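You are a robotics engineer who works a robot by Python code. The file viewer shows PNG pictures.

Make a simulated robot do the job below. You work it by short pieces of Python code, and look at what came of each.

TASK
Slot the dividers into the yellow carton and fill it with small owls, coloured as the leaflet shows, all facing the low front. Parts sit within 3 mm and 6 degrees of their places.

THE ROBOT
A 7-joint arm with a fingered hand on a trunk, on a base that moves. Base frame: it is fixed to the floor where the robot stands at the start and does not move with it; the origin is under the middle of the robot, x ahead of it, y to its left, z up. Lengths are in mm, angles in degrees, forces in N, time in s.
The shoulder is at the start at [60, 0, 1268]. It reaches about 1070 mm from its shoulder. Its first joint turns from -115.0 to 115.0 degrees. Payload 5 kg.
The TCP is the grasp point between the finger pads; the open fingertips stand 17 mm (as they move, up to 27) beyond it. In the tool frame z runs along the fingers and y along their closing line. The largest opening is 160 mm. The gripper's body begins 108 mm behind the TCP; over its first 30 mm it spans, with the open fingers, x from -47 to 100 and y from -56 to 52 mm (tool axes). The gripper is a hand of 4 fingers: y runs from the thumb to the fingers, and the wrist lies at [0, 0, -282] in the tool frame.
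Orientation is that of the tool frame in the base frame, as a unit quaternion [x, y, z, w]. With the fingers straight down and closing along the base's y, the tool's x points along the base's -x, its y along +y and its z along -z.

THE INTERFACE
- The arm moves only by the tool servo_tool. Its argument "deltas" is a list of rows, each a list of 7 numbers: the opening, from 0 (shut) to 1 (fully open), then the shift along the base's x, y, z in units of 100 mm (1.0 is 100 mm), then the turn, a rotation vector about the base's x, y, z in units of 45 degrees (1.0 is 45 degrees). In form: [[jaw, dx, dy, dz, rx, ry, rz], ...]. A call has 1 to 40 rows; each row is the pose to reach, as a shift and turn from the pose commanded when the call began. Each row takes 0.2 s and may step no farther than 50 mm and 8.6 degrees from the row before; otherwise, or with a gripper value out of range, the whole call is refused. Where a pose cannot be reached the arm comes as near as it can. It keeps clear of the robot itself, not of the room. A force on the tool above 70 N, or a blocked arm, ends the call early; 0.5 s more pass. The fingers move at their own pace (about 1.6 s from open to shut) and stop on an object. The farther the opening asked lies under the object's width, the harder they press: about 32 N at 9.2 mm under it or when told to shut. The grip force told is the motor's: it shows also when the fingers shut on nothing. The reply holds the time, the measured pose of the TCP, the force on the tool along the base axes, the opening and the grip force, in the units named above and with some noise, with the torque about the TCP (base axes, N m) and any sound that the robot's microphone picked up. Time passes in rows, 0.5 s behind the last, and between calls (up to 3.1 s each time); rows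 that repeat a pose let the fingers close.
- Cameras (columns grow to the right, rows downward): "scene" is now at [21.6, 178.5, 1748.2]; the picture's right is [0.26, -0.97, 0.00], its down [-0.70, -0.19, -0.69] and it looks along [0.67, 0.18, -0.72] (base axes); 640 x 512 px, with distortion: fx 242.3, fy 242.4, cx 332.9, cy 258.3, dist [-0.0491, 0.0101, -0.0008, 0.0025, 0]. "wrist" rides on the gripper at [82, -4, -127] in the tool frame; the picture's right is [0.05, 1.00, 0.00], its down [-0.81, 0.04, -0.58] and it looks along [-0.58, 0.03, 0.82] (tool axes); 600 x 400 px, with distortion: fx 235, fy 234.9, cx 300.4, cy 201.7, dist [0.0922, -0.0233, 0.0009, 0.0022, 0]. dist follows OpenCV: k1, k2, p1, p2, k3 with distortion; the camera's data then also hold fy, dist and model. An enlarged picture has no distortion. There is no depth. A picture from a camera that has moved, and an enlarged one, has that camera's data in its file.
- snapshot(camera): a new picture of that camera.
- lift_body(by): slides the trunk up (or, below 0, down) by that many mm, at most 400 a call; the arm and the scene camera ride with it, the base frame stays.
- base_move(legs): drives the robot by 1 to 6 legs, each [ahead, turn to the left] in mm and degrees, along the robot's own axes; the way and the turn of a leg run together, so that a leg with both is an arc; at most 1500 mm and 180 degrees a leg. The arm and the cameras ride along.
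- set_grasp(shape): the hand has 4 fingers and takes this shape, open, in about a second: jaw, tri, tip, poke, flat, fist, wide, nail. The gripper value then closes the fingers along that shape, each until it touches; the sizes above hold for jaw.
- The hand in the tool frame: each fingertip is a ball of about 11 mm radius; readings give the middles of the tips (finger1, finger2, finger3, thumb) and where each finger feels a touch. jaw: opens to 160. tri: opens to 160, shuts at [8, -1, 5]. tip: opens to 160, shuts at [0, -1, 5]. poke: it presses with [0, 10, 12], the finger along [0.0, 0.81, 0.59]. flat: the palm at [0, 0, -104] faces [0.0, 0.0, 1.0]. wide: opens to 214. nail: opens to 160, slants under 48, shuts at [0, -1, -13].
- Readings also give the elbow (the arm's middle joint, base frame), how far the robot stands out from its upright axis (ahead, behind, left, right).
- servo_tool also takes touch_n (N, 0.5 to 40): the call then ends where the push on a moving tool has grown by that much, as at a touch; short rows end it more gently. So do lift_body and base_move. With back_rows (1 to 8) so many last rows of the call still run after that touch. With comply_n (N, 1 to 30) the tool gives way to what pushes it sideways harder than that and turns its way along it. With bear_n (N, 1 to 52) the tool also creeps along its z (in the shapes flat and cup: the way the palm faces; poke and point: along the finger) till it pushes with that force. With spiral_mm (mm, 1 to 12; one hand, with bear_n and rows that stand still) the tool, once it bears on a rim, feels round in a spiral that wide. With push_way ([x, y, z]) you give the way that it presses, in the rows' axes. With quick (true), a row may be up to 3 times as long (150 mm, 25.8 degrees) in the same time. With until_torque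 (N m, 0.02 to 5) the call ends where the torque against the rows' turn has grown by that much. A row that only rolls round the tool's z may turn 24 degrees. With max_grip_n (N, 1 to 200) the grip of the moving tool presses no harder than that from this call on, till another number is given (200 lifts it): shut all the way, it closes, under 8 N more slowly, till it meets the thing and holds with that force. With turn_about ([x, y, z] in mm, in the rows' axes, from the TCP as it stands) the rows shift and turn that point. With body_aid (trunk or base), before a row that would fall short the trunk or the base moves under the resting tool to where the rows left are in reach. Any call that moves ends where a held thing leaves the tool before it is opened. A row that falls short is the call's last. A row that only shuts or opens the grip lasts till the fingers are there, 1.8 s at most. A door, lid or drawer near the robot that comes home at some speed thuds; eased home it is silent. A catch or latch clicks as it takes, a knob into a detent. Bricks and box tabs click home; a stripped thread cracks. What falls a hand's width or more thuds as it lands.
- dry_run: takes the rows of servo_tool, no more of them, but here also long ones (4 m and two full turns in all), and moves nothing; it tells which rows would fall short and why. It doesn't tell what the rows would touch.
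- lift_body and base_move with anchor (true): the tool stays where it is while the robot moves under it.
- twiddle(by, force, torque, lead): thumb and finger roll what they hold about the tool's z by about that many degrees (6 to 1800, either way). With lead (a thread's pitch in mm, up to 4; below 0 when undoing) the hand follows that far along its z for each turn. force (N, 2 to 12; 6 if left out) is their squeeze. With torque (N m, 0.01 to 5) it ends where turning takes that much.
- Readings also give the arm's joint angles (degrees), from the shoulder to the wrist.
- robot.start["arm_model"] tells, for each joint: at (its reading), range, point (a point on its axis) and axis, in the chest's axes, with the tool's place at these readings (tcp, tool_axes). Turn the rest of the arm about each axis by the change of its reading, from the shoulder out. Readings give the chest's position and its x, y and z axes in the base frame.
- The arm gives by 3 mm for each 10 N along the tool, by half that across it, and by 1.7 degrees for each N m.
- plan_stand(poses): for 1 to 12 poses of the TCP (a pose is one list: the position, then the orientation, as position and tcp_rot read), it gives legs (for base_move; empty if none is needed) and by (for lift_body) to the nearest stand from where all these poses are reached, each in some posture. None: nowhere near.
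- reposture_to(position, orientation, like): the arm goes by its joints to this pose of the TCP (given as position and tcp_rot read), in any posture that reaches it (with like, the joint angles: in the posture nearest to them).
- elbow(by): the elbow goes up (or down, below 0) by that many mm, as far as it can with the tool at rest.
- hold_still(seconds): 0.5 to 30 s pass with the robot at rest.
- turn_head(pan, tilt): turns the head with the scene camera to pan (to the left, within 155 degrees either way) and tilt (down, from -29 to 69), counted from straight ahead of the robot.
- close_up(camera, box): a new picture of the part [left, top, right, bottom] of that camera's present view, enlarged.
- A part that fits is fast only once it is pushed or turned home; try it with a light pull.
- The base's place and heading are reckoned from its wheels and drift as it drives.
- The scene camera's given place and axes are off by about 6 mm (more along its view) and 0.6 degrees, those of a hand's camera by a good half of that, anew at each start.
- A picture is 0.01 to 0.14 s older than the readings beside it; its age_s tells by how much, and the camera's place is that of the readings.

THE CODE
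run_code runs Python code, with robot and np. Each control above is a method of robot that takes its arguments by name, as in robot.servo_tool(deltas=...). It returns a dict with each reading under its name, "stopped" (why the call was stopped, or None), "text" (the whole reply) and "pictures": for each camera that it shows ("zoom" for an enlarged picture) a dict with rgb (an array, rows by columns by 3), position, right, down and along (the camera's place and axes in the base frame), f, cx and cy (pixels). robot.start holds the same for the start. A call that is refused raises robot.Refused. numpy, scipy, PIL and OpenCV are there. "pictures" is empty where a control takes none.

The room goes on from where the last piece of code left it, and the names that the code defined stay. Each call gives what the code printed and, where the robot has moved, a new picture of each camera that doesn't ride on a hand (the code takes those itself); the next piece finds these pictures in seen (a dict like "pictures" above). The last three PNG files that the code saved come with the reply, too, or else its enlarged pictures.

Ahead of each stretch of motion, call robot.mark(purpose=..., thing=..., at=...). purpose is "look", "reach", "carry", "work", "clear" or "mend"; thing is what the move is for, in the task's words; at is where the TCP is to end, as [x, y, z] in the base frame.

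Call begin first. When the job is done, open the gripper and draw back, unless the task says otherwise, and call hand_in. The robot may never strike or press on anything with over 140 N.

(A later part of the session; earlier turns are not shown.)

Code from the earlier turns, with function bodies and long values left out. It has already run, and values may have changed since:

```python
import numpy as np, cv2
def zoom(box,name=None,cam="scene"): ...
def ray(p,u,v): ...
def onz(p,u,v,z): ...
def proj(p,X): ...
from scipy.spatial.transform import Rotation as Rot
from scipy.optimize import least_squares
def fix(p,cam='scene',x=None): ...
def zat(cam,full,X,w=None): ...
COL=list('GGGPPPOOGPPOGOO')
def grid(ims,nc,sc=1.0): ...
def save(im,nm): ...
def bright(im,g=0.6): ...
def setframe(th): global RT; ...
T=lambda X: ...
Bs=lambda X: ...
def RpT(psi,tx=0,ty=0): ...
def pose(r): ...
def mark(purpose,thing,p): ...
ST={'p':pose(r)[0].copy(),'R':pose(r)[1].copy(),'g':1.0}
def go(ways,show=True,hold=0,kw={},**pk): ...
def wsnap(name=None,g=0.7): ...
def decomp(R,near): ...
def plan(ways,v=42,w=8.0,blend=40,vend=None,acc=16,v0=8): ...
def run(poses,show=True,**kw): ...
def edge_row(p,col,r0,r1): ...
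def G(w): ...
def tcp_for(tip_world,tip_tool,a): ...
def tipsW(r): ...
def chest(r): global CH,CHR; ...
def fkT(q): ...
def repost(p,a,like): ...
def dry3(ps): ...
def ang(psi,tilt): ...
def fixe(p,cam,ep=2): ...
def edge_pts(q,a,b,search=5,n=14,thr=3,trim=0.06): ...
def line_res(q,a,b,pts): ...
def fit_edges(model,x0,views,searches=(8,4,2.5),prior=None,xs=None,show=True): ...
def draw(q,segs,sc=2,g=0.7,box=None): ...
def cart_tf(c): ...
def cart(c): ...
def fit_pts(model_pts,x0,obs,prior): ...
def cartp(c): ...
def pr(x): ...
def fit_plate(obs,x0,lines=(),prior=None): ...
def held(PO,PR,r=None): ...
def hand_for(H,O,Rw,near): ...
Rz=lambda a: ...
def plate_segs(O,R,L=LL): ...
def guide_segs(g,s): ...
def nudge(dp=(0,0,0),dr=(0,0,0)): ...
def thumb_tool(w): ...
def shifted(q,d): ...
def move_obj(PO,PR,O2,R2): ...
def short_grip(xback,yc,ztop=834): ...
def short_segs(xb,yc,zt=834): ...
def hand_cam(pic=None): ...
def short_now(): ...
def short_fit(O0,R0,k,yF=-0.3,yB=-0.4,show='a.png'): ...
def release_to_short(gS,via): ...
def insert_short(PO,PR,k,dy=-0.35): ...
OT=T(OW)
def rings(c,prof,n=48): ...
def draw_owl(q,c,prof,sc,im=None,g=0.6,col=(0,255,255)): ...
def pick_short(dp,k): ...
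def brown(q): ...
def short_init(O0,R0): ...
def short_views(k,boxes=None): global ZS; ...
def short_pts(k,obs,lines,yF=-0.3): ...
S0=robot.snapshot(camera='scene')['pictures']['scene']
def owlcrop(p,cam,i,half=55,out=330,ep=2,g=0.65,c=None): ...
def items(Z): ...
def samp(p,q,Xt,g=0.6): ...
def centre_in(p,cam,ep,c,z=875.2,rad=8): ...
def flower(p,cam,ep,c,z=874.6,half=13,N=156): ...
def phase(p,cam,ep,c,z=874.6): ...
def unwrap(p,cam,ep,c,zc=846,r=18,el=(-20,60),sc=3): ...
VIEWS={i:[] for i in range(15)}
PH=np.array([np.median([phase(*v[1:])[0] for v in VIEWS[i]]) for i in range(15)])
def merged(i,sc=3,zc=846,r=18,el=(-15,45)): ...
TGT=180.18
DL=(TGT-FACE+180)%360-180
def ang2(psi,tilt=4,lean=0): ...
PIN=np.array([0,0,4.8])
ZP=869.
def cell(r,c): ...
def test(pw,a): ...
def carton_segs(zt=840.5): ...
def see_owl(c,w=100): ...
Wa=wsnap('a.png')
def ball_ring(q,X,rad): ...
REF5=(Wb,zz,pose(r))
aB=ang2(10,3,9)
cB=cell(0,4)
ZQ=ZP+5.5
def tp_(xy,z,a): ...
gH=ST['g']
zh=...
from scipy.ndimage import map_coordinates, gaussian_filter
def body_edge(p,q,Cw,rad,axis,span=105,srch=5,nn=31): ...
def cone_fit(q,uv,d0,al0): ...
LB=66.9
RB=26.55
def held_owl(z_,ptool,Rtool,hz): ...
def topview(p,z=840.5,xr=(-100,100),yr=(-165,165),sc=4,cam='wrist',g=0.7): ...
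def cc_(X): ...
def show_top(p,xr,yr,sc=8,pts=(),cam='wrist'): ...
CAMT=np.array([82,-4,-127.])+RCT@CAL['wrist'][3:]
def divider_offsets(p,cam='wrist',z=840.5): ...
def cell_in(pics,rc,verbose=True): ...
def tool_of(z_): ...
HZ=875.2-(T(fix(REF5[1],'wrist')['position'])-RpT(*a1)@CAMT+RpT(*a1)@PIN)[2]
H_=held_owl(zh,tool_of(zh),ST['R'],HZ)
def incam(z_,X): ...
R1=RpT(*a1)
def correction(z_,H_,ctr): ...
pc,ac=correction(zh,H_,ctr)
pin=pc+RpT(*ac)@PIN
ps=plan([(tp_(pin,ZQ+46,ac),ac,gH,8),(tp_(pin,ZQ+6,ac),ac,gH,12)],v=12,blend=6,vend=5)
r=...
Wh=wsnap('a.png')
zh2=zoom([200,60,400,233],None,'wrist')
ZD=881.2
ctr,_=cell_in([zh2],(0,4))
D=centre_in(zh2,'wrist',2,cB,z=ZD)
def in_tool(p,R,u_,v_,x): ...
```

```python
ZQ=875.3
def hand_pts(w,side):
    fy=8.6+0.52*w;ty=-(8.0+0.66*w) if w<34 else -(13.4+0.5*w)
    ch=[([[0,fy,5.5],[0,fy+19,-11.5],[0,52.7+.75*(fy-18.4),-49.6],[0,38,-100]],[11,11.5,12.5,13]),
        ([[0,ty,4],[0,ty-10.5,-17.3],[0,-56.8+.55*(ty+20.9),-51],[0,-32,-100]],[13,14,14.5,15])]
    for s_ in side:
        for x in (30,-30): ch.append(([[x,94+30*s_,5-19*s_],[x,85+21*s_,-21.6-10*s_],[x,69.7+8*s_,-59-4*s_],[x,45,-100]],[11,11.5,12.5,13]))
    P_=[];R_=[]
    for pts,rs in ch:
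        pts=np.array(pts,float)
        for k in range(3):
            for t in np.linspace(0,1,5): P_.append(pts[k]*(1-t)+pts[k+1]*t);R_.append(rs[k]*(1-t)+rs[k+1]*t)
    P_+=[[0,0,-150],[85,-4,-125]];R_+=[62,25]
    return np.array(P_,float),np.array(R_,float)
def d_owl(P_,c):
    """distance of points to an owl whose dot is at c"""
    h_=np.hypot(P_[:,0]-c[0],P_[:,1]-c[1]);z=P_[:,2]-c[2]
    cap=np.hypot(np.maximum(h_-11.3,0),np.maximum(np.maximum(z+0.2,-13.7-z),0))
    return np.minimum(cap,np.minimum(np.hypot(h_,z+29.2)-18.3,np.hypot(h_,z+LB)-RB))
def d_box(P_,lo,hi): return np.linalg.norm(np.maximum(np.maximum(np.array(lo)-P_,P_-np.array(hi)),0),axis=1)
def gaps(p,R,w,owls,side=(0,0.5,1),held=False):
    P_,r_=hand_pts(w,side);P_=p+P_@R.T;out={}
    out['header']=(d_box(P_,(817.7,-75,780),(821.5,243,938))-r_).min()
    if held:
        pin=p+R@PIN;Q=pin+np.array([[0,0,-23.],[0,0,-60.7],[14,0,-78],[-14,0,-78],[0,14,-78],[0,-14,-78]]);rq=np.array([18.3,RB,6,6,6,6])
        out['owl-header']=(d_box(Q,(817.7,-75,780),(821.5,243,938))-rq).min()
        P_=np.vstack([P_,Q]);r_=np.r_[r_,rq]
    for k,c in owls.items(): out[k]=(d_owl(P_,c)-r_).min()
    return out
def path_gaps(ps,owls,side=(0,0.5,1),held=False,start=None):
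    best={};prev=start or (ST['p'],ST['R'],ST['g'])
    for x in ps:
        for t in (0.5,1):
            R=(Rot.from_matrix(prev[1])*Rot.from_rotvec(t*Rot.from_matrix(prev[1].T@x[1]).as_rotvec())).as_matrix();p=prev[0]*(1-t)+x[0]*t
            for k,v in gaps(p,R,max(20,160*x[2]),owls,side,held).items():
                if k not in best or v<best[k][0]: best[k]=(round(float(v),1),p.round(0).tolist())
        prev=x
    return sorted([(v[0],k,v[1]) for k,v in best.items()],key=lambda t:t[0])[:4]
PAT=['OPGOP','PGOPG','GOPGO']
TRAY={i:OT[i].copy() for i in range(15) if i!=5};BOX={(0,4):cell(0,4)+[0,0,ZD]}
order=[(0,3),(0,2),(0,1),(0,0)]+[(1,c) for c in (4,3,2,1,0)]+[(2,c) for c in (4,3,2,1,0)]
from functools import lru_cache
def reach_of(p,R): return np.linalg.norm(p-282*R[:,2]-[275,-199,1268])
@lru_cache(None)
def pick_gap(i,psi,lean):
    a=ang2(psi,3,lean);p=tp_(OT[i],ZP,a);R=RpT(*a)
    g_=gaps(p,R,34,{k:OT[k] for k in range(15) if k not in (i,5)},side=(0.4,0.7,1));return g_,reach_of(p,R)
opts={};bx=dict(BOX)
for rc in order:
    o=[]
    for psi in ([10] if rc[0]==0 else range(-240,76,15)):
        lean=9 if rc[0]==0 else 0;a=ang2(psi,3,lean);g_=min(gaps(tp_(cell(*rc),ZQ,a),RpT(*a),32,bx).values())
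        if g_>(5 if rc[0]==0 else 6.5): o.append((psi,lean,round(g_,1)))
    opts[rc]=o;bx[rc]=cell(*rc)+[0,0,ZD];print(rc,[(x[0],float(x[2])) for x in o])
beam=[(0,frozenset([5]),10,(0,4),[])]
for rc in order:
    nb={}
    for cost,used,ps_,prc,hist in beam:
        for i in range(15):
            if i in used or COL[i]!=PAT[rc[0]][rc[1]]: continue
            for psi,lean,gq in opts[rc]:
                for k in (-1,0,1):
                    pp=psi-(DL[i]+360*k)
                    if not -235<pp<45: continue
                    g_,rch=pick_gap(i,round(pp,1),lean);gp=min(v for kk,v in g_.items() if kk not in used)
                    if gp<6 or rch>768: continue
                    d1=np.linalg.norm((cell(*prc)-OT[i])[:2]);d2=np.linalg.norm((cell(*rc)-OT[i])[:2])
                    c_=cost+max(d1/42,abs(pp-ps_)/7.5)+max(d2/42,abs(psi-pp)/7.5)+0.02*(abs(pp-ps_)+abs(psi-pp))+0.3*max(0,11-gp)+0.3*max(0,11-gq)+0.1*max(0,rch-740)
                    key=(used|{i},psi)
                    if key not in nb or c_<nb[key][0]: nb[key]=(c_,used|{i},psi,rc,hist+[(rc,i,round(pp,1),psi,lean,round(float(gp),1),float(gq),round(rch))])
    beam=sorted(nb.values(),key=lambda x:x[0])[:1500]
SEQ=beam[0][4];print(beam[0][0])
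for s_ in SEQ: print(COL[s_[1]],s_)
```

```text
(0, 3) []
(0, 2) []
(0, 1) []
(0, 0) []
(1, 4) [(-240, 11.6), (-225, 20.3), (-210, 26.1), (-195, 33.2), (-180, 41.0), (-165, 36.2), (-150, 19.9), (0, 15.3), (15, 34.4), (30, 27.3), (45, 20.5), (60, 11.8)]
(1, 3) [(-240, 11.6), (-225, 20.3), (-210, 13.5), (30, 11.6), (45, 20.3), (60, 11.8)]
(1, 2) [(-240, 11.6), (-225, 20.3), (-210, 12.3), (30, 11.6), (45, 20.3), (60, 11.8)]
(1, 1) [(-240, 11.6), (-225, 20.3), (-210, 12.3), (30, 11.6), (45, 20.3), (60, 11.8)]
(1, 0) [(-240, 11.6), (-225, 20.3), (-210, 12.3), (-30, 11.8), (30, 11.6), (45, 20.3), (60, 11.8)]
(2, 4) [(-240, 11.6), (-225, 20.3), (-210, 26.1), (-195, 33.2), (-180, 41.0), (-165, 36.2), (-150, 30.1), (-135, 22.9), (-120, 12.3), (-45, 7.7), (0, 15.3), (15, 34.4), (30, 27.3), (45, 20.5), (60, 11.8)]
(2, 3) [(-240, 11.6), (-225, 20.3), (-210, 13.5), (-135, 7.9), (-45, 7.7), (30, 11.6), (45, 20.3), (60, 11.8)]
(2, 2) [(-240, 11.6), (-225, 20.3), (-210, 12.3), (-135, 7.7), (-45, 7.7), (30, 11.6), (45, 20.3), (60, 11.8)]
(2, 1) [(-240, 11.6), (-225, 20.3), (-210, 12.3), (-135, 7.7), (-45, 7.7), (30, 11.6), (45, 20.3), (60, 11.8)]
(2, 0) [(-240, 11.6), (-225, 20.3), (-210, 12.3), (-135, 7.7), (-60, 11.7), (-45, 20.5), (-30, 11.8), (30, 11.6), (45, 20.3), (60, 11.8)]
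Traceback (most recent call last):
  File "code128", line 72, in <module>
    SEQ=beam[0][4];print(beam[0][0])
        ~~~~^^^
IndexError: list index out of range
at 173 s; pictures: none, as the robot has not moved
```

```python
for psi in (6,10,14,18,22):
    for tilt,lean in ((3,9),(3,13),(0,9),(0,13)):
        a=ang2(psi,tilt,lean);g_=gaps(tp_(cell(0,3),ZQ,a),RpT(*a),32,BOX);print(psi,tilt,lean,{k:round(float(v),1) for k,v in g_.items()})
a=ang2(10,3,9);P_,r_=hand_pts(32,(0,1));Pw=tp_(cell(0,3),ZQ,a)+P_@RpT(*a).T
d=d_owl(Pw,BOX[(0,4)])-r_;k=np.argmin(d);print(P_[k],Pw[k],r_[k],d[k])
d=d_box(Pw,(817.7,-75,780),(821.5,243,938))-r_;k=np.argmin(d);print(P_[k],Pw[k],r_[k],d[k])
```

```text
6 3 9 {'header': -0.7, (0, 4): 2.2}
6 3 13 {'header': -0.2, (0, 4): 1.9}
6 0 9 {'header': -1.1, (0, 4): 3.9}
6 0 13 {'header': -0.7, (0, 4): 3.7}
10 3 9 {'header': 6.0, (0, 4): 2.5}
10 3 13 {'header': 6.6, (0, 4): 2.2}
10 0 9 {'header': 5.7, (0, 4): 4.3}
10 0 13 {'header': 6.1, (0, 4): 3.9}
14 3 9 {'header': 7.8, (0, 4): 3.3}
14 3 13 {'header': 9.5, (0, 4): 2.8}
14 0 9 {'header': 8.7, (0, 4): 4.9}
14 0 13 {'header': 9.7, (0, 4): 4.4}
18 3 9 {'header': 3.3, (0, 4): 4.4}
18 3 13 {'header': 6.8, (0, 4): 3.8}
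18 0 9 {'header': 4.4, (0, 4): 5.9}
18 0 13 {'header': 7.7, (0, 4): 5.3}
22 3 9 {'header': -1.1, (0, 4): 5.9}
22 3 13 {'header': 2.3, (0, 4): 5.1}
22 0 9 {'header': 0.2, (0, 4): 7.2}
22 0 13 {'header': 3.7, (0, 4): 6.4}
[  0.   -37.   -11.98] [792.27 -15.78 889.92] 13.75 2.5453676410487205
[-30.  94.   5.] [800.68 119.32 884.69] 11.0 6.016370420286535
at 173 s; pictures: none, as the robot has not moved
```

```python
TL=lambda lean:(0.5 if lean else 3)
@lru_cache(None)
def pick_gap(i,psi,lean):
    a=ang2(psi,TL(lean),lean);p=tp_(OT[i],ZP,a);R=RpT(*a)
    g_=gaps(p,R,34,{k:OT[k] for k in range(15) if k not in (i,5)},side=(0.5,0.75,1));return g_,reach_of(p,R)
opts={};bx=dict(BOX)
for rc in order:
    o=[]
    for psi in ([15] if rc[0]==0 else range(-240,76,15)):
        lean=11 if rc[0]==0 else 0;a=ang2(psi,TL(lean),lean);g_=min(gaps(tp_(cell(*rc),ZQ,a),RpT(*a),29,bx).values())
        if g_>(4 if rc[0]==0 else 8): o.append((psi,lean,round(g_,1)))
    opts[rc]=o;bx[rc]=cell(*rc)+[0,0,ZD]
print(opts[(0,3)],opts[(0,0)])
beam=[(0,frozenset([5]),10,(0,4),[])]
for rc in order:
    nb={}
    for cost,used,ps_,prc,hist in beam:
        for i in range(15):
            if i in used or COL[i]!=PAT[rc[0]][rc[1]]: continue
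            for psi,lean,gq in opts[rc]:
                for k in (-1,0,1):
                    pp=psi-(DL[i]+360*k)
                    if not -235<pp<45: continue
                    g_,rch=pick_gap(i,round(pp,1),lean);gp=min(v for kk,v in g_.items() if kk not in used)
                    if gp<6 or rch>768: continue
                    d1=np.linalg.norm((cell(*prc)-OT[i])[:2]);d2=np.linalg.norm((cell(*rc)-OT[i])[:2])
                    c_=cost+max(d1/42,abs(pp-ps_)/7.5)+max(d2/42,abs(psi-pp)/7.5)+0.02*(abs(pp-ps_)+abs(psi-pp))+0.5*max(0,13-gp)+0.3*max(0,13-gq)+0.1*max(0,rch-740)
                    key=(used|{i},psi)
                    if key not in nb or c_<nb[key][0]: nb[key]=(c_,used|{i},psi,rc,hist+[(rc,i,round(float(pp),1),psi,lean,round(float(gp),1),float(gq),round(rch))])
    beam=sorted(nb.values(),key=lambda x:x[0])[:1500]
SEQ=beam[0][4];print(beam[0][0])
for s_ in SEQ: print(COL[s_[1]],s_)
```

```text
[(15, 11, np.float64(6.1))] [(15, 11, np.float64(6.1))]
500.25694866104226
O ((0, 3), 14, -80.7, 15, 11, 11.1, 6.1, 445)
G ((0, 2), 8, -90.4, 15, 11, 6.4, 6.1, 621)
P ((0, 1), 3, -78.9, 15, 11, 39.8, 6.1, 723)
O ((0, 0), 11, -143.1, 15, 11, 60.9, 6.1, 600)
G ((1, 4), 1, -44.2, 0, 0, 17.1, 15.3, 684)
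P ((1, 3), 4, -140.1, -210, 0, 44.5, 14.2, 735)
O ((1, 2), 7, -147.1, 30, 0, 42.1, 12.6, 629)
G ((1, 1), 2, -77.8, 45, 0, 46.6, 20.8, 701)
P ((1, 0), 10, -72.6, -210, 0, 25.5, 12.3, 527)
O ((2, 4), 6, -196.4, 0, 0, 52.1, 15.3, 622)
G ((2, 3), 0, -44.6, -210, 0, 111.1, 14.2, 688)
P ((2, 2), 9, -152.1, -210, 0, 28.6, 12.3, 537)
O ((2, 1), 13, -150.7, 30, 0, 39.3, 12.6, 463)
G ((2, 0), 12, -32.1, 60, 0, 40.9, 12.7, 491)
at 173 s; pictures: none, as the robot has not moved
```

```python
beam=[(0,frozenset([5]),10,(0,4),[])]
for rc in order:
    nb={}
    for cost,used,ps_,prc,hist in beam:
        for i in range(15):
            if i in used or COL[i]!=PAT[rc[0]][rc[1]]: continue
            for psi,lean,gq in opts[rc]:
                for k in (-1,0,1):
                    pp=psi-(DL[i]+360*k)
                    if not -225<pp<45: continue
                    g_,rch=pick_gap(i,round(pp,1),lean);gp=min(v for kk,v in g_.items() if kk not in used)
                    if gp<10 or rch>768: continue
                    d1=np.linalg.norm((cell(*prc)-OT[i])[:2]);d2=np.linalg.norm((cell(*rc)-OT[i])[:2])
                    c_=cost+max(d1/42,abs(pp-ps_)/7.5)+max(d2/42,abs(psi-pp)/7.5)+0.02*(abs(pp-ps_)+abs(psi-pp))+0.5*max(0,13-gp)+0.3*max(0,13-gq)+0.1*max(0,rch-740)
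                    key=(used|{i},psi)
                    if key not in nb or c_<nb[key][0]: nb[key]=(c_,used|{i},psi,rc,hist+[(rc,i,round(float(pp),1),psi,lean,round(float(gp),1),float(gq),round(rch))])
    beam=sorted(nb.values(),key=lambda x:x[0])[:1500]
SEQ=beam[0][4];print(beam[0][0])
for s_ in SEQ: print(COL[s_[1]],s_)
NAME={'G':'green owl','P':'pink owl','O':'orange owl'}
def chain(pts,a0,a1,g0,g1,turn=(0,1)):
    """ways through pinch points; heading and opening change in step with the way between two of them"""
    P_=np.array([x[0] for x in pts],float);S_=np.r_[0,np.cumsum(np.linalg.norm(np.diff(P_,axis=0),axis=1))]
    f=np.clip((S_-S_[turn[0]])/(S_[turn[1]]-S_[turn[0]]),0,1);out=[]
    def parts(a):
        R=RpT(a[0]);v=np.array([a[1],a[2],0]);return np.array([a[0],-v@R[:,0],-v@R[:,1]])
    b0,b1=parts(a0),parts(a1)
    for x,t in zip(pts,f):
        a=ang2(*(b0+(b1-b0)*t));out.append((tcp_for(x[0],PIN,a),a,g0+(g1-g0)*t)+tuple(x[1:]))
    return out
def reach_plan(k,zt=966,vx=770):
    rc,i,pp,psi,lean=SEQ[k][:5];a=ang2(psi-(DL[i]+360*round((psi-pp-DL[i])/360)),TL(lean),lean)
    p0=ST['p']+ST['R']@PIN;o=np.array([*OT[i][:2],ZP])
    pts=[(p0+[0,0,30],14)]
    zt=zt if p0[0]>760 else zt
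    d=o-p0;xc=p0[0]+d[0]*(-100-p0[1])/d[1]
    via=np.array([min(vx,xc,p0[0]),-100,zt]) if xc>vx else np.array([xc,-100,zt])
    e=(via-p0)[:2];e/=np.linalg.norm(e)
    pts+=[(np.array([*(p0[:2]+18*e+([-10,0] if p0[0]>760 else 0)),zt-4]),),(via,)]
    e=(o-via)[:2];e/=np.linalg.norm(e)
    pts+=[(np.array([*(o[:2]-22*e),930]),),(o+[0,0,30],),(o,12)]
    w=chain(pts,ST['a'],a,G(29),G(34),turn=(1,4))
    gs=ST['g'];ST['g']=G(29);ps=plan(w,v=42,w=7.5,blend=35);ST['g']=gs
    return ps,a,o
ps,aK,oK=reach_plan(0)
for x in ps: print((x[0]+x[1]@PIN).round(0),x[3].round(0),round(160*x[2]))
print(path_gaps(ps,{**{k:v for k,v in TRAY.items() if k!=SEQ[0][1]},**BOX}));dry3(ps)
```

```text
501.1626299147522
O ((0, 3), 14, -80.7, 15, 11, 11.1, 6.1, 445)
G ((0, 2), 2, -107.8, 15, 11, 30.5, 6.1, 714)
P ((0, 1), 3, -78.9, 15, 11, 39.8, 6.1, 723)
O ((0, 0), 11, -143.1, 15, 11, 52.8, 6.1, 600)
G ((1, 4), 1, -44.2, 0, 0, 17.1, 15.3, 684)
P ((1, 3), 4, -140.1, -210, 0, 44.5, 14.2, 735)
O ((1, 2), 7, -147.1, 30, 0, 42.1, 12.6, 629)
G ((1, 1), 8, -75.4, 30, 0, 83.1, 12.6, 642)
P ((1, 0), 10, -72.6, -210, 0, 25.5, 12.3, 527)
O ((2, 4), 6, -196.4, 0, 0, 52.1, 15.3, 622)
G ((2, 3), 0, -44.6, -210, 0, 111.1, 14.2, 688)
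P ((2, 2), 9, -152.1, -210, 0, 28.6, 12.3, 537)
O ((2, 1), 13, -150.7, 30, 0, 39.3, 12.6, 463)
G ((2, 0), 12, -32.1, 60, 0, 40.9, 12.7, 491)
[787. -40. 888.] [10.  5. -9.] 29
[787. -40. 901.] [10.  5. -9.] 29
[784. -44. 918.] [10.  5. -9.] 29
[776. -54. 946.] [ 9.  5. -9.] 29
[771. -81. 964.] [  3.   4. -10.] 29
[ 767. -108.  964.] [ -4.   2. -10.] 30
[ 761. -135.  961.] [-11.   1.  -9.] 30
[ 754. -161.  957.] [-18.  -0.  -9.] 31
[ 747. -187.  954.] [-25.  -1.  -8.] 31
[ 740. -214.  950.] [-32.  -3.  -8.] 31
[ 733. -240.  946.] [-39.  -4.  -7.] 32
[ 726. -266.  943.] [-47.  -5.  -6.] 32
[ 719. -293.  939.] [-54.  -7.  -6.] 33
[ 713. -319.  935.] [-61.  -8.  -5.] 33
[ 706. -345.  931.] [-68.  -9.  -5.] 33
[ 701. -365.  918.] [-75. -10.  -4.] 34
[ 698. -374.  903.] [-79. -11.  -3.] 34
[ 697. -377.  890.] [-81. -11.  -2.] 34
[ 697. -377.  879.] [-81. -11.  -2.] 34
[ 697. -377.  869.] [-81. -11.  -2.] 34
[(-4.5, 9, [697.0, -377.0, 874.0]), (2.0, (0, 4), [786.0, -40.0, 886.0]), (6.8, 'header', [786.0, -40.0, 892.0]), (25.5, 6, [697.0, -377.0, 874.0])]
20 every row is in reach
at 173 s; pictures: scene
```

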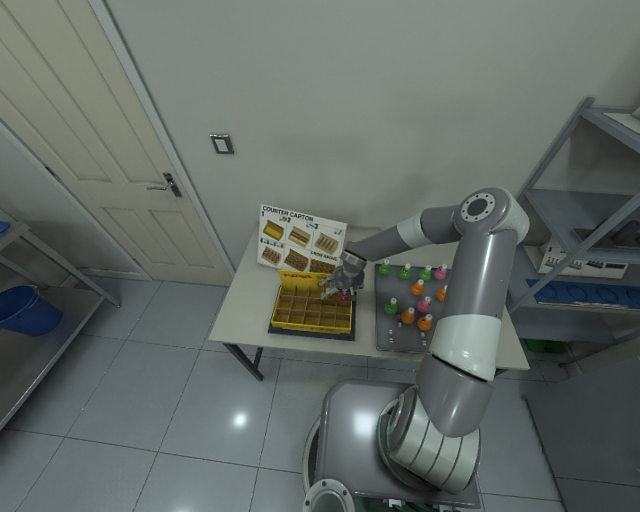

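```python
@lru_cache(None)
def pick_gap(i,psi,lean):
    a=ang2(psi,TL(lean),lean);p=tp_(OT[i],ZP,a);R=RpT(*a)
    g_=gaps(p,R,34,{k:OT[k] for k in range(15) if k not in (i,5)},side=(0,0.25,0.5,0.75,1));return g_,reach_of(p,R)
def search(order,used0,psi0,rc0,gmin=8):
    beam=[(0,frozenset(used0),psi0,rc0,[])]
    for rc in order:
        nb={}
        for cost,used,ps_,prc,hist in beam:
            for i in range(15):
                if i in used or COL[i]!=PAT[rc[0]][rc[1]]: continue
                for psi,lean,gq in opts[rc]:
                    for k in (-1,0,1):
                        pp=psi-(DL[i]+360*k)
                        if not -225<pp<45: continue
                        g_,rch=pick_gap(i,round(pp,1),lean);gp=min(v for kk,v in g_.items() if kk not in used)
                        if gp<gmin or rch>768: continue
                        d1=np.linalg.norm((cell(*prc)-OT[i])[:2]);d2=np.linalg.norm((cell(*rc)-OT[i])[:2])
                        c_=cost+max(d1/42,abs(pp-ps_)/7.5)+max(d2/42,abs(psi-pp)/7.5)+0.02*(abs(pp-ps_)+abs(psi-pp))+0.5*max(0,13-gp)+0.3*max(0,13-gq)+0.1*max(0,rch-740)
                        key=(used|{i},psi)
                        if key not in nb or c_<nb[key][0]: nb[key]=(c_,used|{i},psi,rc,hist+[(rc,i,round(float(pp),1),psi,lean,round(float(gp),1),float(gq),round(rch))])
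        beam=sorted(nb.values(),key=lambda x:x[0])[:1500]
    print(beam[0][0]);return beam[0][4]
SEQ=search(order,[5],10,(0,4))
for s_ in SEQ: print(COL[s_[1]],s_)
ps,aK,oK=reach_plan(0)
print(path_gaps(ps,{**{k:v for k,v in TRAY.items() if k!=SEQ[0][1]},**BOX}));dry3(ps)
```

```text
Traceback (most recent call last):
  File "code132", line 24, in <module>
    SEQ=search(order,[5],10,(0,4))
  File "code132", line 23, in search
    print(beam[0][0]);return beam[0][4]
          ~~~~^^^
IndexError: list index out of range
at 173 s; pictures: none, as the robot has not moved
```

```python
for i in range(15):
    if i==5: continue
    pp=15-DL[i]%360
    g_,rch=pick_gap(i,round(pp,1),11);s_=sorted(g_.items(),key=lambda t:t[1])[:2]
    print(i,COL[i],round(pp),round(rch),[(k,round(float(v),1)) for k,v in s_])
```

```text
0 G -180 753 [(1, -9.1), (2, 47.9)]
1 G -29 642 [(0, -11.1), (6, 37.6)]
2 G -108 714 [(6, 30.5), (3, 41.3)]
3 P -79 723 [(4, 39.8), (7, 50.8)]
4 P -275 776 [(8, -3.0), (7, 25.6)]
6 O -181 675 [(7, -5.4), (2, 42.3)]
7 O -162 681 [(4, -4.6), (8, 20.2)]
8 G -90 621 [(4, 6.4), (3, 33.5)]
9 P -287 557 [(14, -3.8), (13, 7.2)]
10 P -208 591 [(11, -11.1), (9, 34.8)]
11 O -143 600 [(8, 46.7), (10, 60.9)]
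12 G -77 483 [(13, 35.1), (0, 61.1)]
13 O -166 520 [(9, -11.1), (14, 13.1)]
14 O -81 445 [(9, -4.5), (6, 25.6)]
at 173 s; pictures: none, as the robot has not moved
```

```python
order=[(0,3),(0,2),(0,1),(1,4),(1,3),(0,0),(1,2),(1,1),(1,0)]+[(2,c) for c in (4,3,2,1,0)]
opts={};bx=dict(BOX)
for rc in order:
    o=[]
    for psi in ([15] if rc[0]==0 else range(-240,76,15)):
        lean=11 if rc[0]==0 else 0;a=ang2(psi,TL(lean),lean);g_=min(gaps(tp_(cell(*rc),ZQ,a),RpT(*a),29,bx).values())
        if g_>(4 if rc[0]==0 else 8): o.append((psi,lean,round(g_,1)))
    opts[rc]=o;bx[rc]=cell(*rc)+[0,0,ZD]
SEQ=search(order,[5],10,(0,4))
for s_ in SEQ: print(COL[s_[1]],s_)
ps,aK,oK=reach_plan(0)
for x in ps: print((x[0]+x[1]@PIN).round(0),x[3].round(0),round(160*x[2]))
print(path_gaps(ps,{**{k:v for k,v in TRAY.items() if k!=SEQ[0][1]},**BOX}));dry3(ps)
```

```text
500.1095982788279
O ((0, 3), 11, -143.1, 15, 11, 46.7, 6.1, 600)
G ((0, 2), 12, -77.1, 15, 11, 35.1, 6.1, 483)
P ((0, 1), 3, -78.9, 15, 11, 39.8, 6.1, 723)
G ((1, 4), 0, 15.4, -150, 0, 37.5, 19.9, 703)
P ((1, 3), 4, -140.1, -210, 0, 44.5, 14.2, 735)
O ((0, 0), 7, -162.1, 15, 11, 20.2, 6.1, 681)
O ((1, 2), 13, -30.7, -210, 0, 9.6, 12.3, 469)
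G ((1, 1), 2, -92.8, 30, 0, 36.9, 12.6, 700)
P ((1, 0), 9, 27.9, -30, 0, 37.0, 12.7, 559)
O ((2, 4), 14, -80.7, 15, 0, 27.3, 34.0, 460)
G ((2, 3), 8, -75.4, 30, 0, 83.1, 12.6, 642)
P ((2, 2), 10, -72.6, -210, 0, 31.0, 12.3, 527)
O ((2, 1), 6, -166.4, 30, 0, 64.4, 12.6, 615)
G ((2, 0), 1, 15.8, 60, 0, 138.9, 12.7, 699)
[787. -40. 888.] [10.  5. -9.] 29
[787. -40. 902.] [10.  5. -9.] 29
[783. -44. 920.] [10.  5. -9.] 29
[775. -56. 950.] [ 9.  5. -9.] 29
[771. -83. 964.] [  2.   4. -10.] 29
[ 769. -109.  965.] [ -5.   3. -10.] 29
[ 765. -135.  963.] [-12.   2.  -9.] 30
[ 762. -161.  961.] [-20.   1.  -8.] 30
[ 759. -187.  959.] [-27.   1.  -7.] 30
[ 755. -213.  957.] [-34.   0.  -6.] 30
[ 752. -239.  955.] [-41.  -1.  -5.] 31
[ 748. -265.  953.] [-49.  -1.  -4.] 31
[ 745. -291.  951.] [-56.  -2.  -3.] 31
[ 741. -317.  949.] [-63.  -2.  -2.] 31
[ 738. -342.  947.] [-71.  -3.  -1.] 32
[ 735. -368.  945.] [-78.  -4.  -0.] 32
[ 731. -394.  943.] [-85.  -4.   1.] 32
[ 728. -420.  941.] [-93.  -5.   2.] 32
[ 724. -446.  939.] [-100.   -6.    3.] 33
[ 721. -472.  937.] [-107.   -6.    4.] 33
[ 717. -498.  935.] [-115.   -7.    5.] 33
[ 714. -524.  933.] [-122.   -8.    5.] 33
[ 711. -549.  930.] [-129.   -8.    6.] 34
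[ 708. -569.  918.] [-136.   -8.    7.] 34
[ 707. -579.  904.] [-141.   -7.    8.] 34
[ 706. -583.  891.] [-143.   -7.    8.] 34
[ 706. -583.  879.] [-143.   -7.    8.] 34
[ 706. -583.  869.] [-143.   -7.    8.] 34
[(2.0, (0, 4), [786.0, -40.0, 887.0]), (6.8, 'header', [786.0, -40.0, 893.0]), (39.9, 8, [713.0, -536.0, 936.0]), (45.9, 7, [721.0, -471.0, 942.0])]
28 every row is in reach
at 173 s; pictures: scene
```

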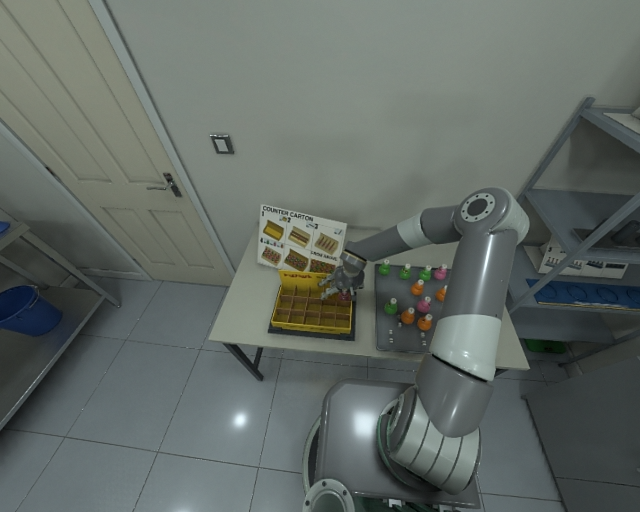

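```python
print(T(onz(fix(S0),529,369,780.6)))
def check_placed(rc,name=None):
    full=robot.snapshot(camera='wrist')['pictures']['wrist'];z_=zoom([190,50,410,243],None,'wrist')
    ctr,off=cell_in([z_,full],rc,False);D=centre_in(z_,'wrist',2,cell(*rc),z=ZD)
    print('cell',rc,'dot-cell',(D-ctr)[:2].round(1),'frame',np.round(off,1),'yaw %.1f'%((phase(z_,'wrist',2,D,z=ZD-.6)[0]+30-TGT+30)%60-30))
    if name: save(cv2.resize(bright(z_['rgb'],0.6),None,fx=1.5,fy=1.5,interpolation=cv2.INTER_CUBIC),name)
    return z_
mark("clear","pink owl",ST['p']+[0,0,30])
r=run([(ST['p'],ST['R'],G(29),ST['a'])])
z_=check_placed((0,4),'a.png')
```

```text
[ 556.28 -768.54  780.6 ]
t 174.3 p [786.67 -41.88 880.5 ] psi 10.0 z [ 0.16  0.09 -0.98] F [-0.6  -0.22  0.8 ] w 29.2 gf 0.2 stop: None
  q [23.0, 59.3, 46.2, 113.0, -91.0, 39.3, -32.6] tips [[30.5, 120.6, -11.0], [0.3, 24.2, 6.2], [-29.8, 116.6, -8.1], [0.2, -27.6, 4.3]] {'mean force': [0.17, -0.05, 0.32]}
cell (0, 4) dot-cell [2.2 0.4] frame [1.8 0.8] yaw 1.9
at 174 s; pictures: scene, a.png
```

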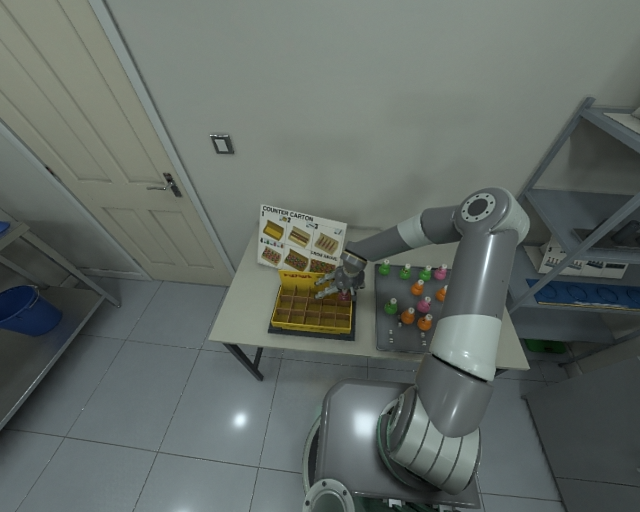

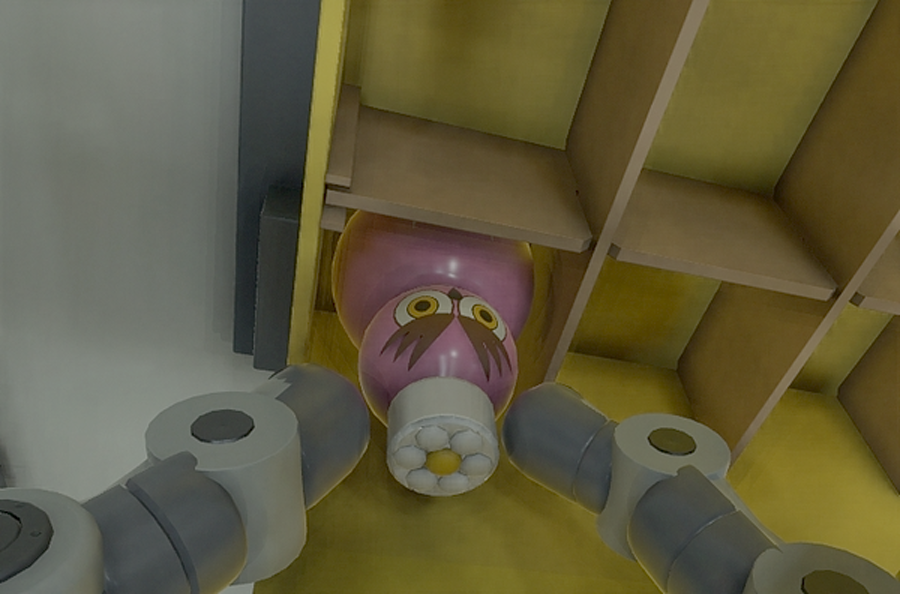

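```python
def head_ray(p,q,Hc,axis,rad=18.1,span=100):
    uv=body_edge(p,q,Hc,rad,axis,span=span,srch=2.5);return uv
def warp_to(src,dst):
    """src picture resampled into dst's pixel grid (both ride on the hand)"""
    s_=src['f']/dst['f'];H2,W2=dst['rgb'].shape[:2];yy,xx=np.mgrid[:H2,:W2].astype(np.float32)
    d=np.stack([(xx-dst['cx'])/dst['f'],(yy-dst['cy'])/dst['f'],np.ones_like(xx)],-1)
    return cv2.remap(src['rgb'],(d[...,0]*src['f']+src['cx']).astype(np.float32),(d[...,1]*src['f']+src['cy']).astype(np.float32),cv2.INTER_CUBIC)
A_=bright(warp_to(zh2,z_),0.6);B_=bright(z_['rgb'],0.6)
mix=np.dstack([cv2.cvtColor(A_,cv2.COLOR_RGB2GRAY),cv2.cvtColor(B_,cv2.COLOR_RGB2GRAY),cv2.cvtColor(B_,cv2.COLOR_RGB2GRAY)])
save(cv2.resize(mix[100:360,170:430],None,fx=4,fy=4,interpolation=cv2.INTER_CUBIC),'a.png')
z2=check_placed((0,4))
Sa=robot.snapshot(camera='scene')['pictures']['scene'];Za=zat('scene',Sa,Bs(cB+[0,0,860]));save(cv2.resize(bright(Za['rgb'],0.7),None,fx=2,fy=2,interpolation=cv2.INTER_CUBIC)[250:800,350:950],'b.png')
```

```text
cell (0, 4) dot-cell [2.1 0.4] frame [1.8 0.8] yaw 2.0
at 174 s; pictures: a.png, b.png
```

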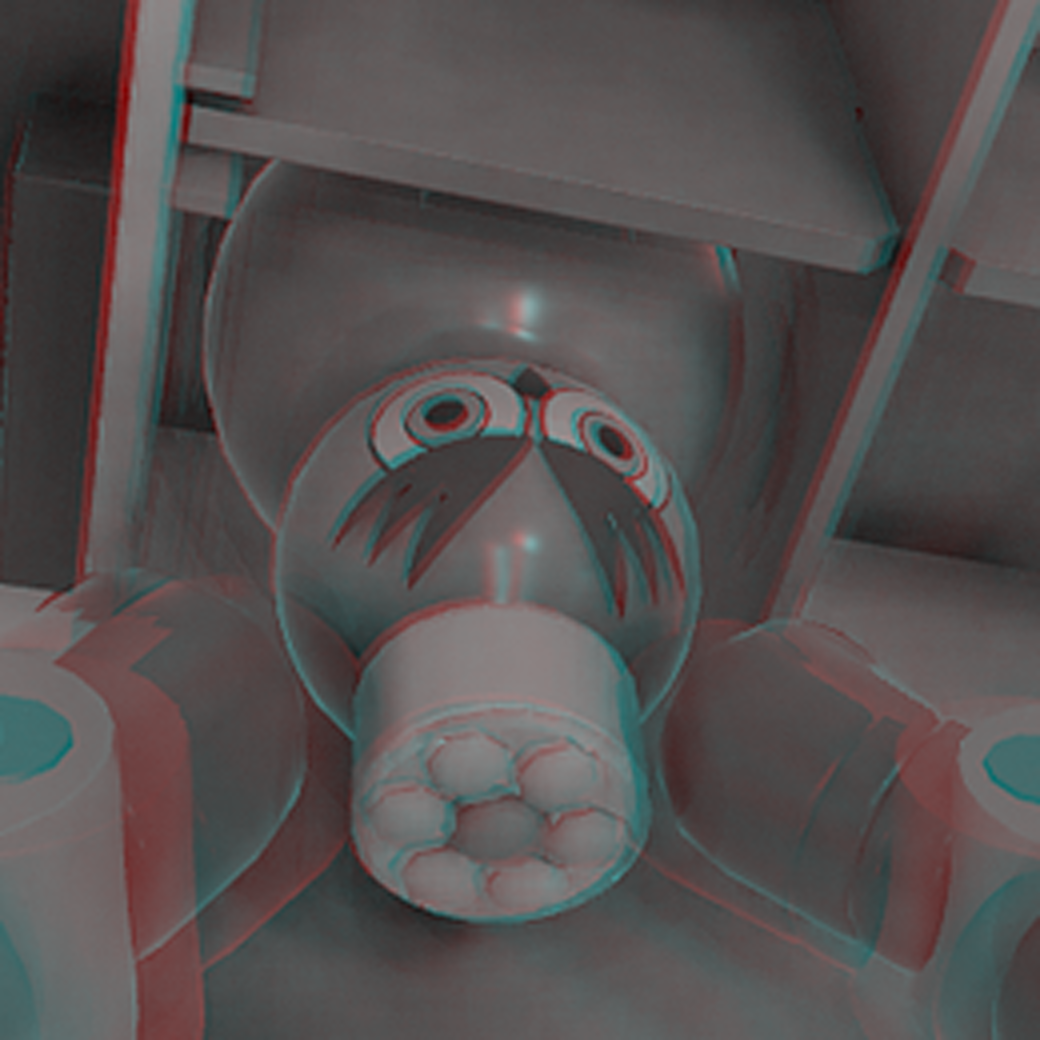

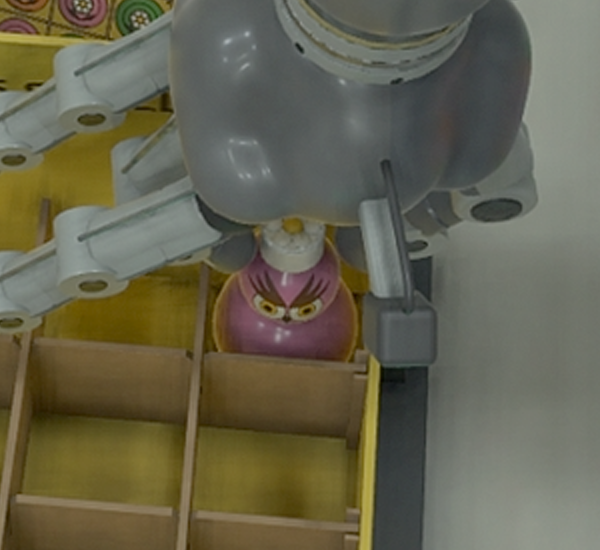

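```python
def centre_in(p,cam,ep,c,z=875.2,rad=8,show=False):
    q=fixe(p,cam,ep);X=Bs([c[0],c[1],z]);uv=proj(q,X)[0];sc=q['f']/np.linalg.norm(X-q['position'])
    im=gaussian_filter(p['rgb'].astype(np.float32),(0.08*sc,0.08*sc,0))
    s_=((im[...,0]+im[...,1])/2-im[...,2])/np.maximum((im[...,0]+im[...,1])/2,12)
    hue=cv2.cvtColor(np.clip(im,0,255).astype(np.uint8),cv2.COLOR_RGB2HSV)[...,0]
    yel=s_*((hue>=17)&(hue<=33))
    k=int(7.5*sc)|1;yy,xx=np.mgrid[-k:k+1,-k:k+1];d=np.hypot(xx,yy)/sc
    inner=(d<2.2)/(d<2.2).sum();outer=((d>4.8)&(d<7.2))/((d>4.8)&(d<7.2)).sum()
    score=cv2.filter2D(yel.astype(np.float32),-1,inner)-cv2.filter2D(np.abs(s_).astype(np.float32),-1,outer)
    Y_,X_=np.mgrid[:im.shape[0],:im.shape[1]];score[np.hypot(X_-uv[0],Y_-uv[1])>rad*sc]=-9
    j=np.unravel_index(np.argmax(score),score.shape)
    if score[j]<0.2: return None
    u0=np.array([j[1],j[0]],float)
    # edge of the dot along rays in the cap's plane, then a circle through them
    C=T(onz(q,*u0,z));th=np.radians(np.arange(0,360,10));rr=np.arange(1.2,6,0.05)
    for it in range(2):
        Xs=C+np.stack([rr[None]*np.cos(th)[:,None],rr[None]*np.sin(th)[:,None],np.zeros((len(th),len(rr)))],-1)
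        u_=proj(q,Xs.reshape(-1,3)@RT.T);v=map_coordinates(s_,[u_[:,1],u_[:,0]],order=1).reshape(len(th),-1)
        re=rr[np.argmax(v[:,:-8]-v[:,8:],axis=1)+4];E=C[:2]+re[:,None]*np.c_[np.cos(th),np.sin(th)]
        f=least_squares(lambda x:np.linalg.norm(E-x[:2],axis=1)-x[2],[C[0],C[1],3.6],loss='cauchy',f_scale=0.2);C=np.array([*f.x[:2],z])
    if show: print('   dot r %.2f res %.2f score %.2f'%(f.x[2],np.median(abs(f.fun)),score[j]))
    return C
for i in (3,6,9,11,14):
    for v in VIEWS[i][:3]: print(i,v[0],(centre_in(v[1],v[2],v[3],OT[i],show=True)-v[4]).round(2))
for zz_ in (zh2,z_):
    ctr,off=cell_in([zz_],(0,4),False);D=centre_in(zz_,'wrist',2,cB,z=ZD,show=True);print((D-ctr).round(1),(phase(zz_,'wrist',2,D,z=ZD-.6)[0]+30-TGT+30)%60-30)
print(centre_in(Za,'scene',2,cB,z=ZD,show=True),cell_in([Za],(0,4)) if 0 else '')
print(centre_in(REF5[1],'wrist',2,OT[5],show=True)-OT[5]);H_=held_owl(zh,tool_of(zh)-0,RpT(*aB),HZ);print({k:v for k,v in H_.items() if k!='uv'})
```

```text
dot r 3.75 res 0.08 score 0.80
3 w1 [0.04 0.02 0.  ]
   dot r 3.76 res 0.13 score 0.78
3 w2 [ 0.06 -0.03  0.  ]
   dot r 3.61 res 0.11 score 0.73
3 s [-0.21  0.13  0.  ]
   dot r 3.77 res 0.09 score 0.80
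6 w1 [ 0.08 -0.01  0.  ]
   dot r 3.77 res 0.14 score 0.79
6 w2 [0.01 0.01 0.  ]
   dot r 3.67 res 0.10 score 0.75
6 s [-0.05  0.15  0.  ]
   dot r 3.76 res 0.06 score 0.79
9 w1 [0.02 0.01 0.  ]
   dot r 3.75 res 0.06 score 0.79
9 w2 [ 0.03 -0.    0.  ]
   dot r 3.63 res 0.11 score 0.73
9 s [0.01 0.06 0.  ]
   dot r 3.74 res 0.06 score 0.75
11 w1 [0.05 0.02 0.  ]
   dot r 3.73 res 0.07 score 0.85
11 w2 [0.01 0.02 0.  ]
   dot r 3.62 res 0.14 score 0.72
11 z0 [0.02 0.03 0.  ]
   dot r 3.74 res 0.08 score 0.75
14 w1 [ 0.05 -0.02  0.  ]
   dot r 3.74 res 0.06 score 0.78
14 w2 [0.04 0.01 0.  ]
   dot r 3.67 res 0.10 score 0.75
14 s [ 0.1  -0.01  0.  ]
   dot r 3.80 res 0.11 score 0.72
[  0.3   0.5 881.2] -0.22110767660227282
   dot r 3.89 res 0.12 score 0.72
[  1.5   0.3 881.2] 1.9087633728665736
   dot r 3.61 res 0.25 score 0.66
[788.45 -40.12 881.2 ] 
   dot r 3.78 res 0.10 score 0.84
[-0.18 -2.29 -0.04]
{'D': array([784.5 , -39.96, 941.56]), 'B': array([783.87, -40.5 , 874.66]), 'R': np.float64(26.261909821903846), 'res': np.float64(0.0754037628751425), 'n': 31, 'yaw': np.float64(0.3492647139205616)}
at 174 s; pictures: none, as the robot has not moved
```

```python
for zz_ in (zh2,z_): print(T(zz_['position']),T(zz_['right']).round(3),T(zz_['along']).round(3),zz_['f'],zz_['cx'],zz_['cy'],zz_['rgb'].shape);cell_in([zz_],(0,4))
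ims=[]
for zz_ in (zh2,z_):
    D=centre_in(zz_,'wrist',2,cB,z=ZD);ims.append(flower(zz_,'wrist',2,D,z=ZD-.6,half=15,N=500))
D=centre_in(Za,'scene',2,cB,z=ZD);ims.append(flower(Za,'scene',2,D,z=ZD-.6,half=15,N=500));print(D,(phase(Za,'scene',2,D,z=ZD-.6)[0]+30-TGT+30)%60-30)
save(grid(ims,3),'a.png')
save(np.hstack([show_top(x,(20,100),(-165,-80),sc=9) for x in (zh2,z_)]),'b.png')
```

```text
[687.66 -69.17 992.3 ] [-0.22  0.97  0.05] [ 0.69  0.19 -0.7 ] 549.4 301.4 322.6 (396, 600, 3)
  axis 0 {np.float64(31.15): (2.0, 3)}
  axis 1 {np.float64(-93.45): (0.2, 6), np.float64(-31.15): (0.2, 5)}
[687.93 -70.27 992.9 ] [-0.23  0.97  0.05] [ 0.69  0.2  -0.7 ] 493.6 301.3 309.2 (396, 600, 3)
  axis 0 {np.float64(31.15): (2.45, 4)}
  axis 1 {np.float64(-93.45): (0.75, 6), np.float64(-31.15): (1.1, 5)}
[788.45 -40.12 881.2 ] -2.3127483742054835
at 174 s; pictures: a.png, b.png
```

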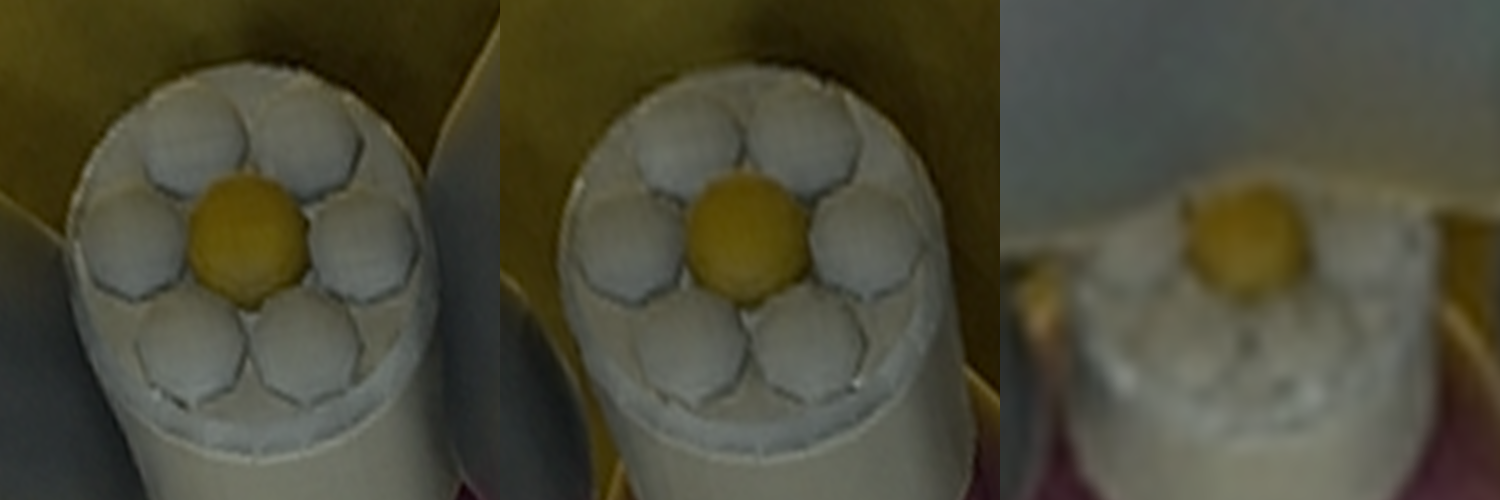

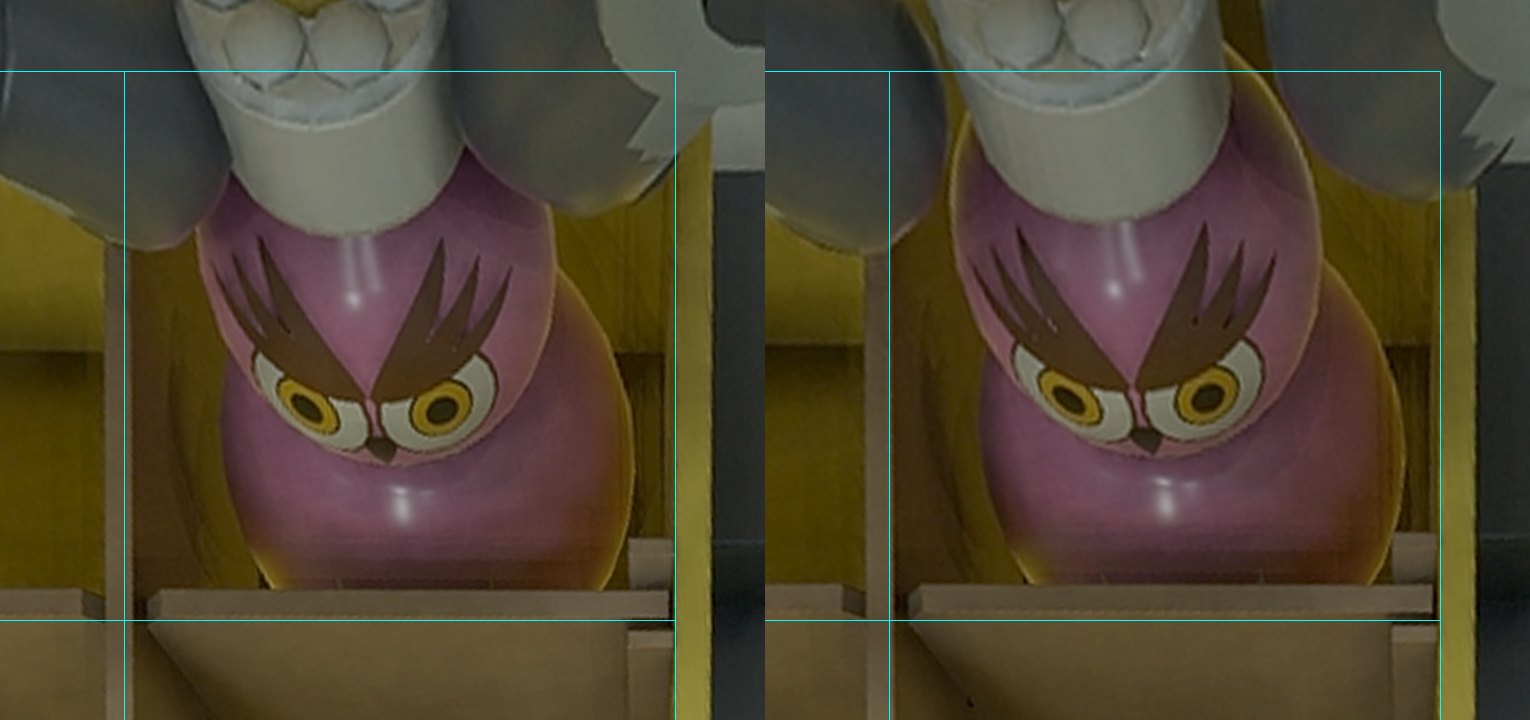

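```python
def do_reach(k,release=True,force=False,**kw):
    global aK,oK
    rc,i=SEQ[k][:2];ps,aK,oK=reach_plan(k,**kw)
    gp=path_gaps(ps,{**{j:v for j,v in TRAY.items() if j!=i},**BOX},side=(0.6,1));print(gp)
    pre=[(ST['p'],ST['R'],G(29),ST['a'])] if release else []
    last=SEQ[k-1][0] if k else (0,4)
    if not(dry3(pre+ps) and (force or all(g_[0]>4 or g_[1]==last for g_ in gp))): print('NOT RUN');return None
    if release:
        mark("clear",NAME[PAT[last[0]][last[1]]],ST['p']+[0,0,30]);run(pre,show=False)
    mark("reach",NAME[COL[i]],ps[-1][0]);r=run(ps)
    return see_pick(k)
def see_pick(k,name='a.png'):
    i=SEQ[k][1];z_=zoom([220,95,380,235],None,'wrist');save(cv2.resize(bright(z_['rgb'],0.6),None,fx=1.3,fy=1.3,interpolation=cv2.INTER_CUBIC),name)
    q=fix(z_,'wrist');D=centre_in(z_,'wrist',2,OT[i]);pin=tool_of(z_)+ST['R']@PIN
    e=ST['R'].T@np.array([*(D-pin)[:2],0]);print('owl',i,'dot-pinch (tool x,y)',e[:2].round(1),'height',round(D[2]-pin[2],1),'dot-OT',(D-OT[i])[:2].round(1),'phase',round(phase(z_,'wrist',2,D)[0]-PH[i],1))
    return D-pin
e_=do_reach(0,release=False)
```

```text
[(2.0, (0, 4), [786.0, -40.0, 887.0]), (11.7, 'header', [786.0, -40.0, 887.0]), (50.6, 10, [721.0, -471.0, 942.0]), (52.1, 8, [713.0, -536.0, 936.0])]
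28 every row is in reach
t 180.3 p [ 706.62 -581.55  874.6 ] psi -143.2 z [-0.15 -0.12 -0.98] F [-0.5   0.53  0.  ] w 34.2 gf 0.0 stop: None
  q [53.7, 58.2, 23.8, 91.4, -60.4, 53.1, 35.9] tips [[30.6, 122.7, -13.2], [-0.7, 27.7, 5.4], [-29.5, 123.6, -14.4], [-1.4, -28.8, 4.3]] {}
owl 11 dot-pinch (tool x,y) [-1.1  0.7] height 5.4 dot-OT [-0.5  0.7] phase 0.9
at 180 s; pictures: scene, a.png
```

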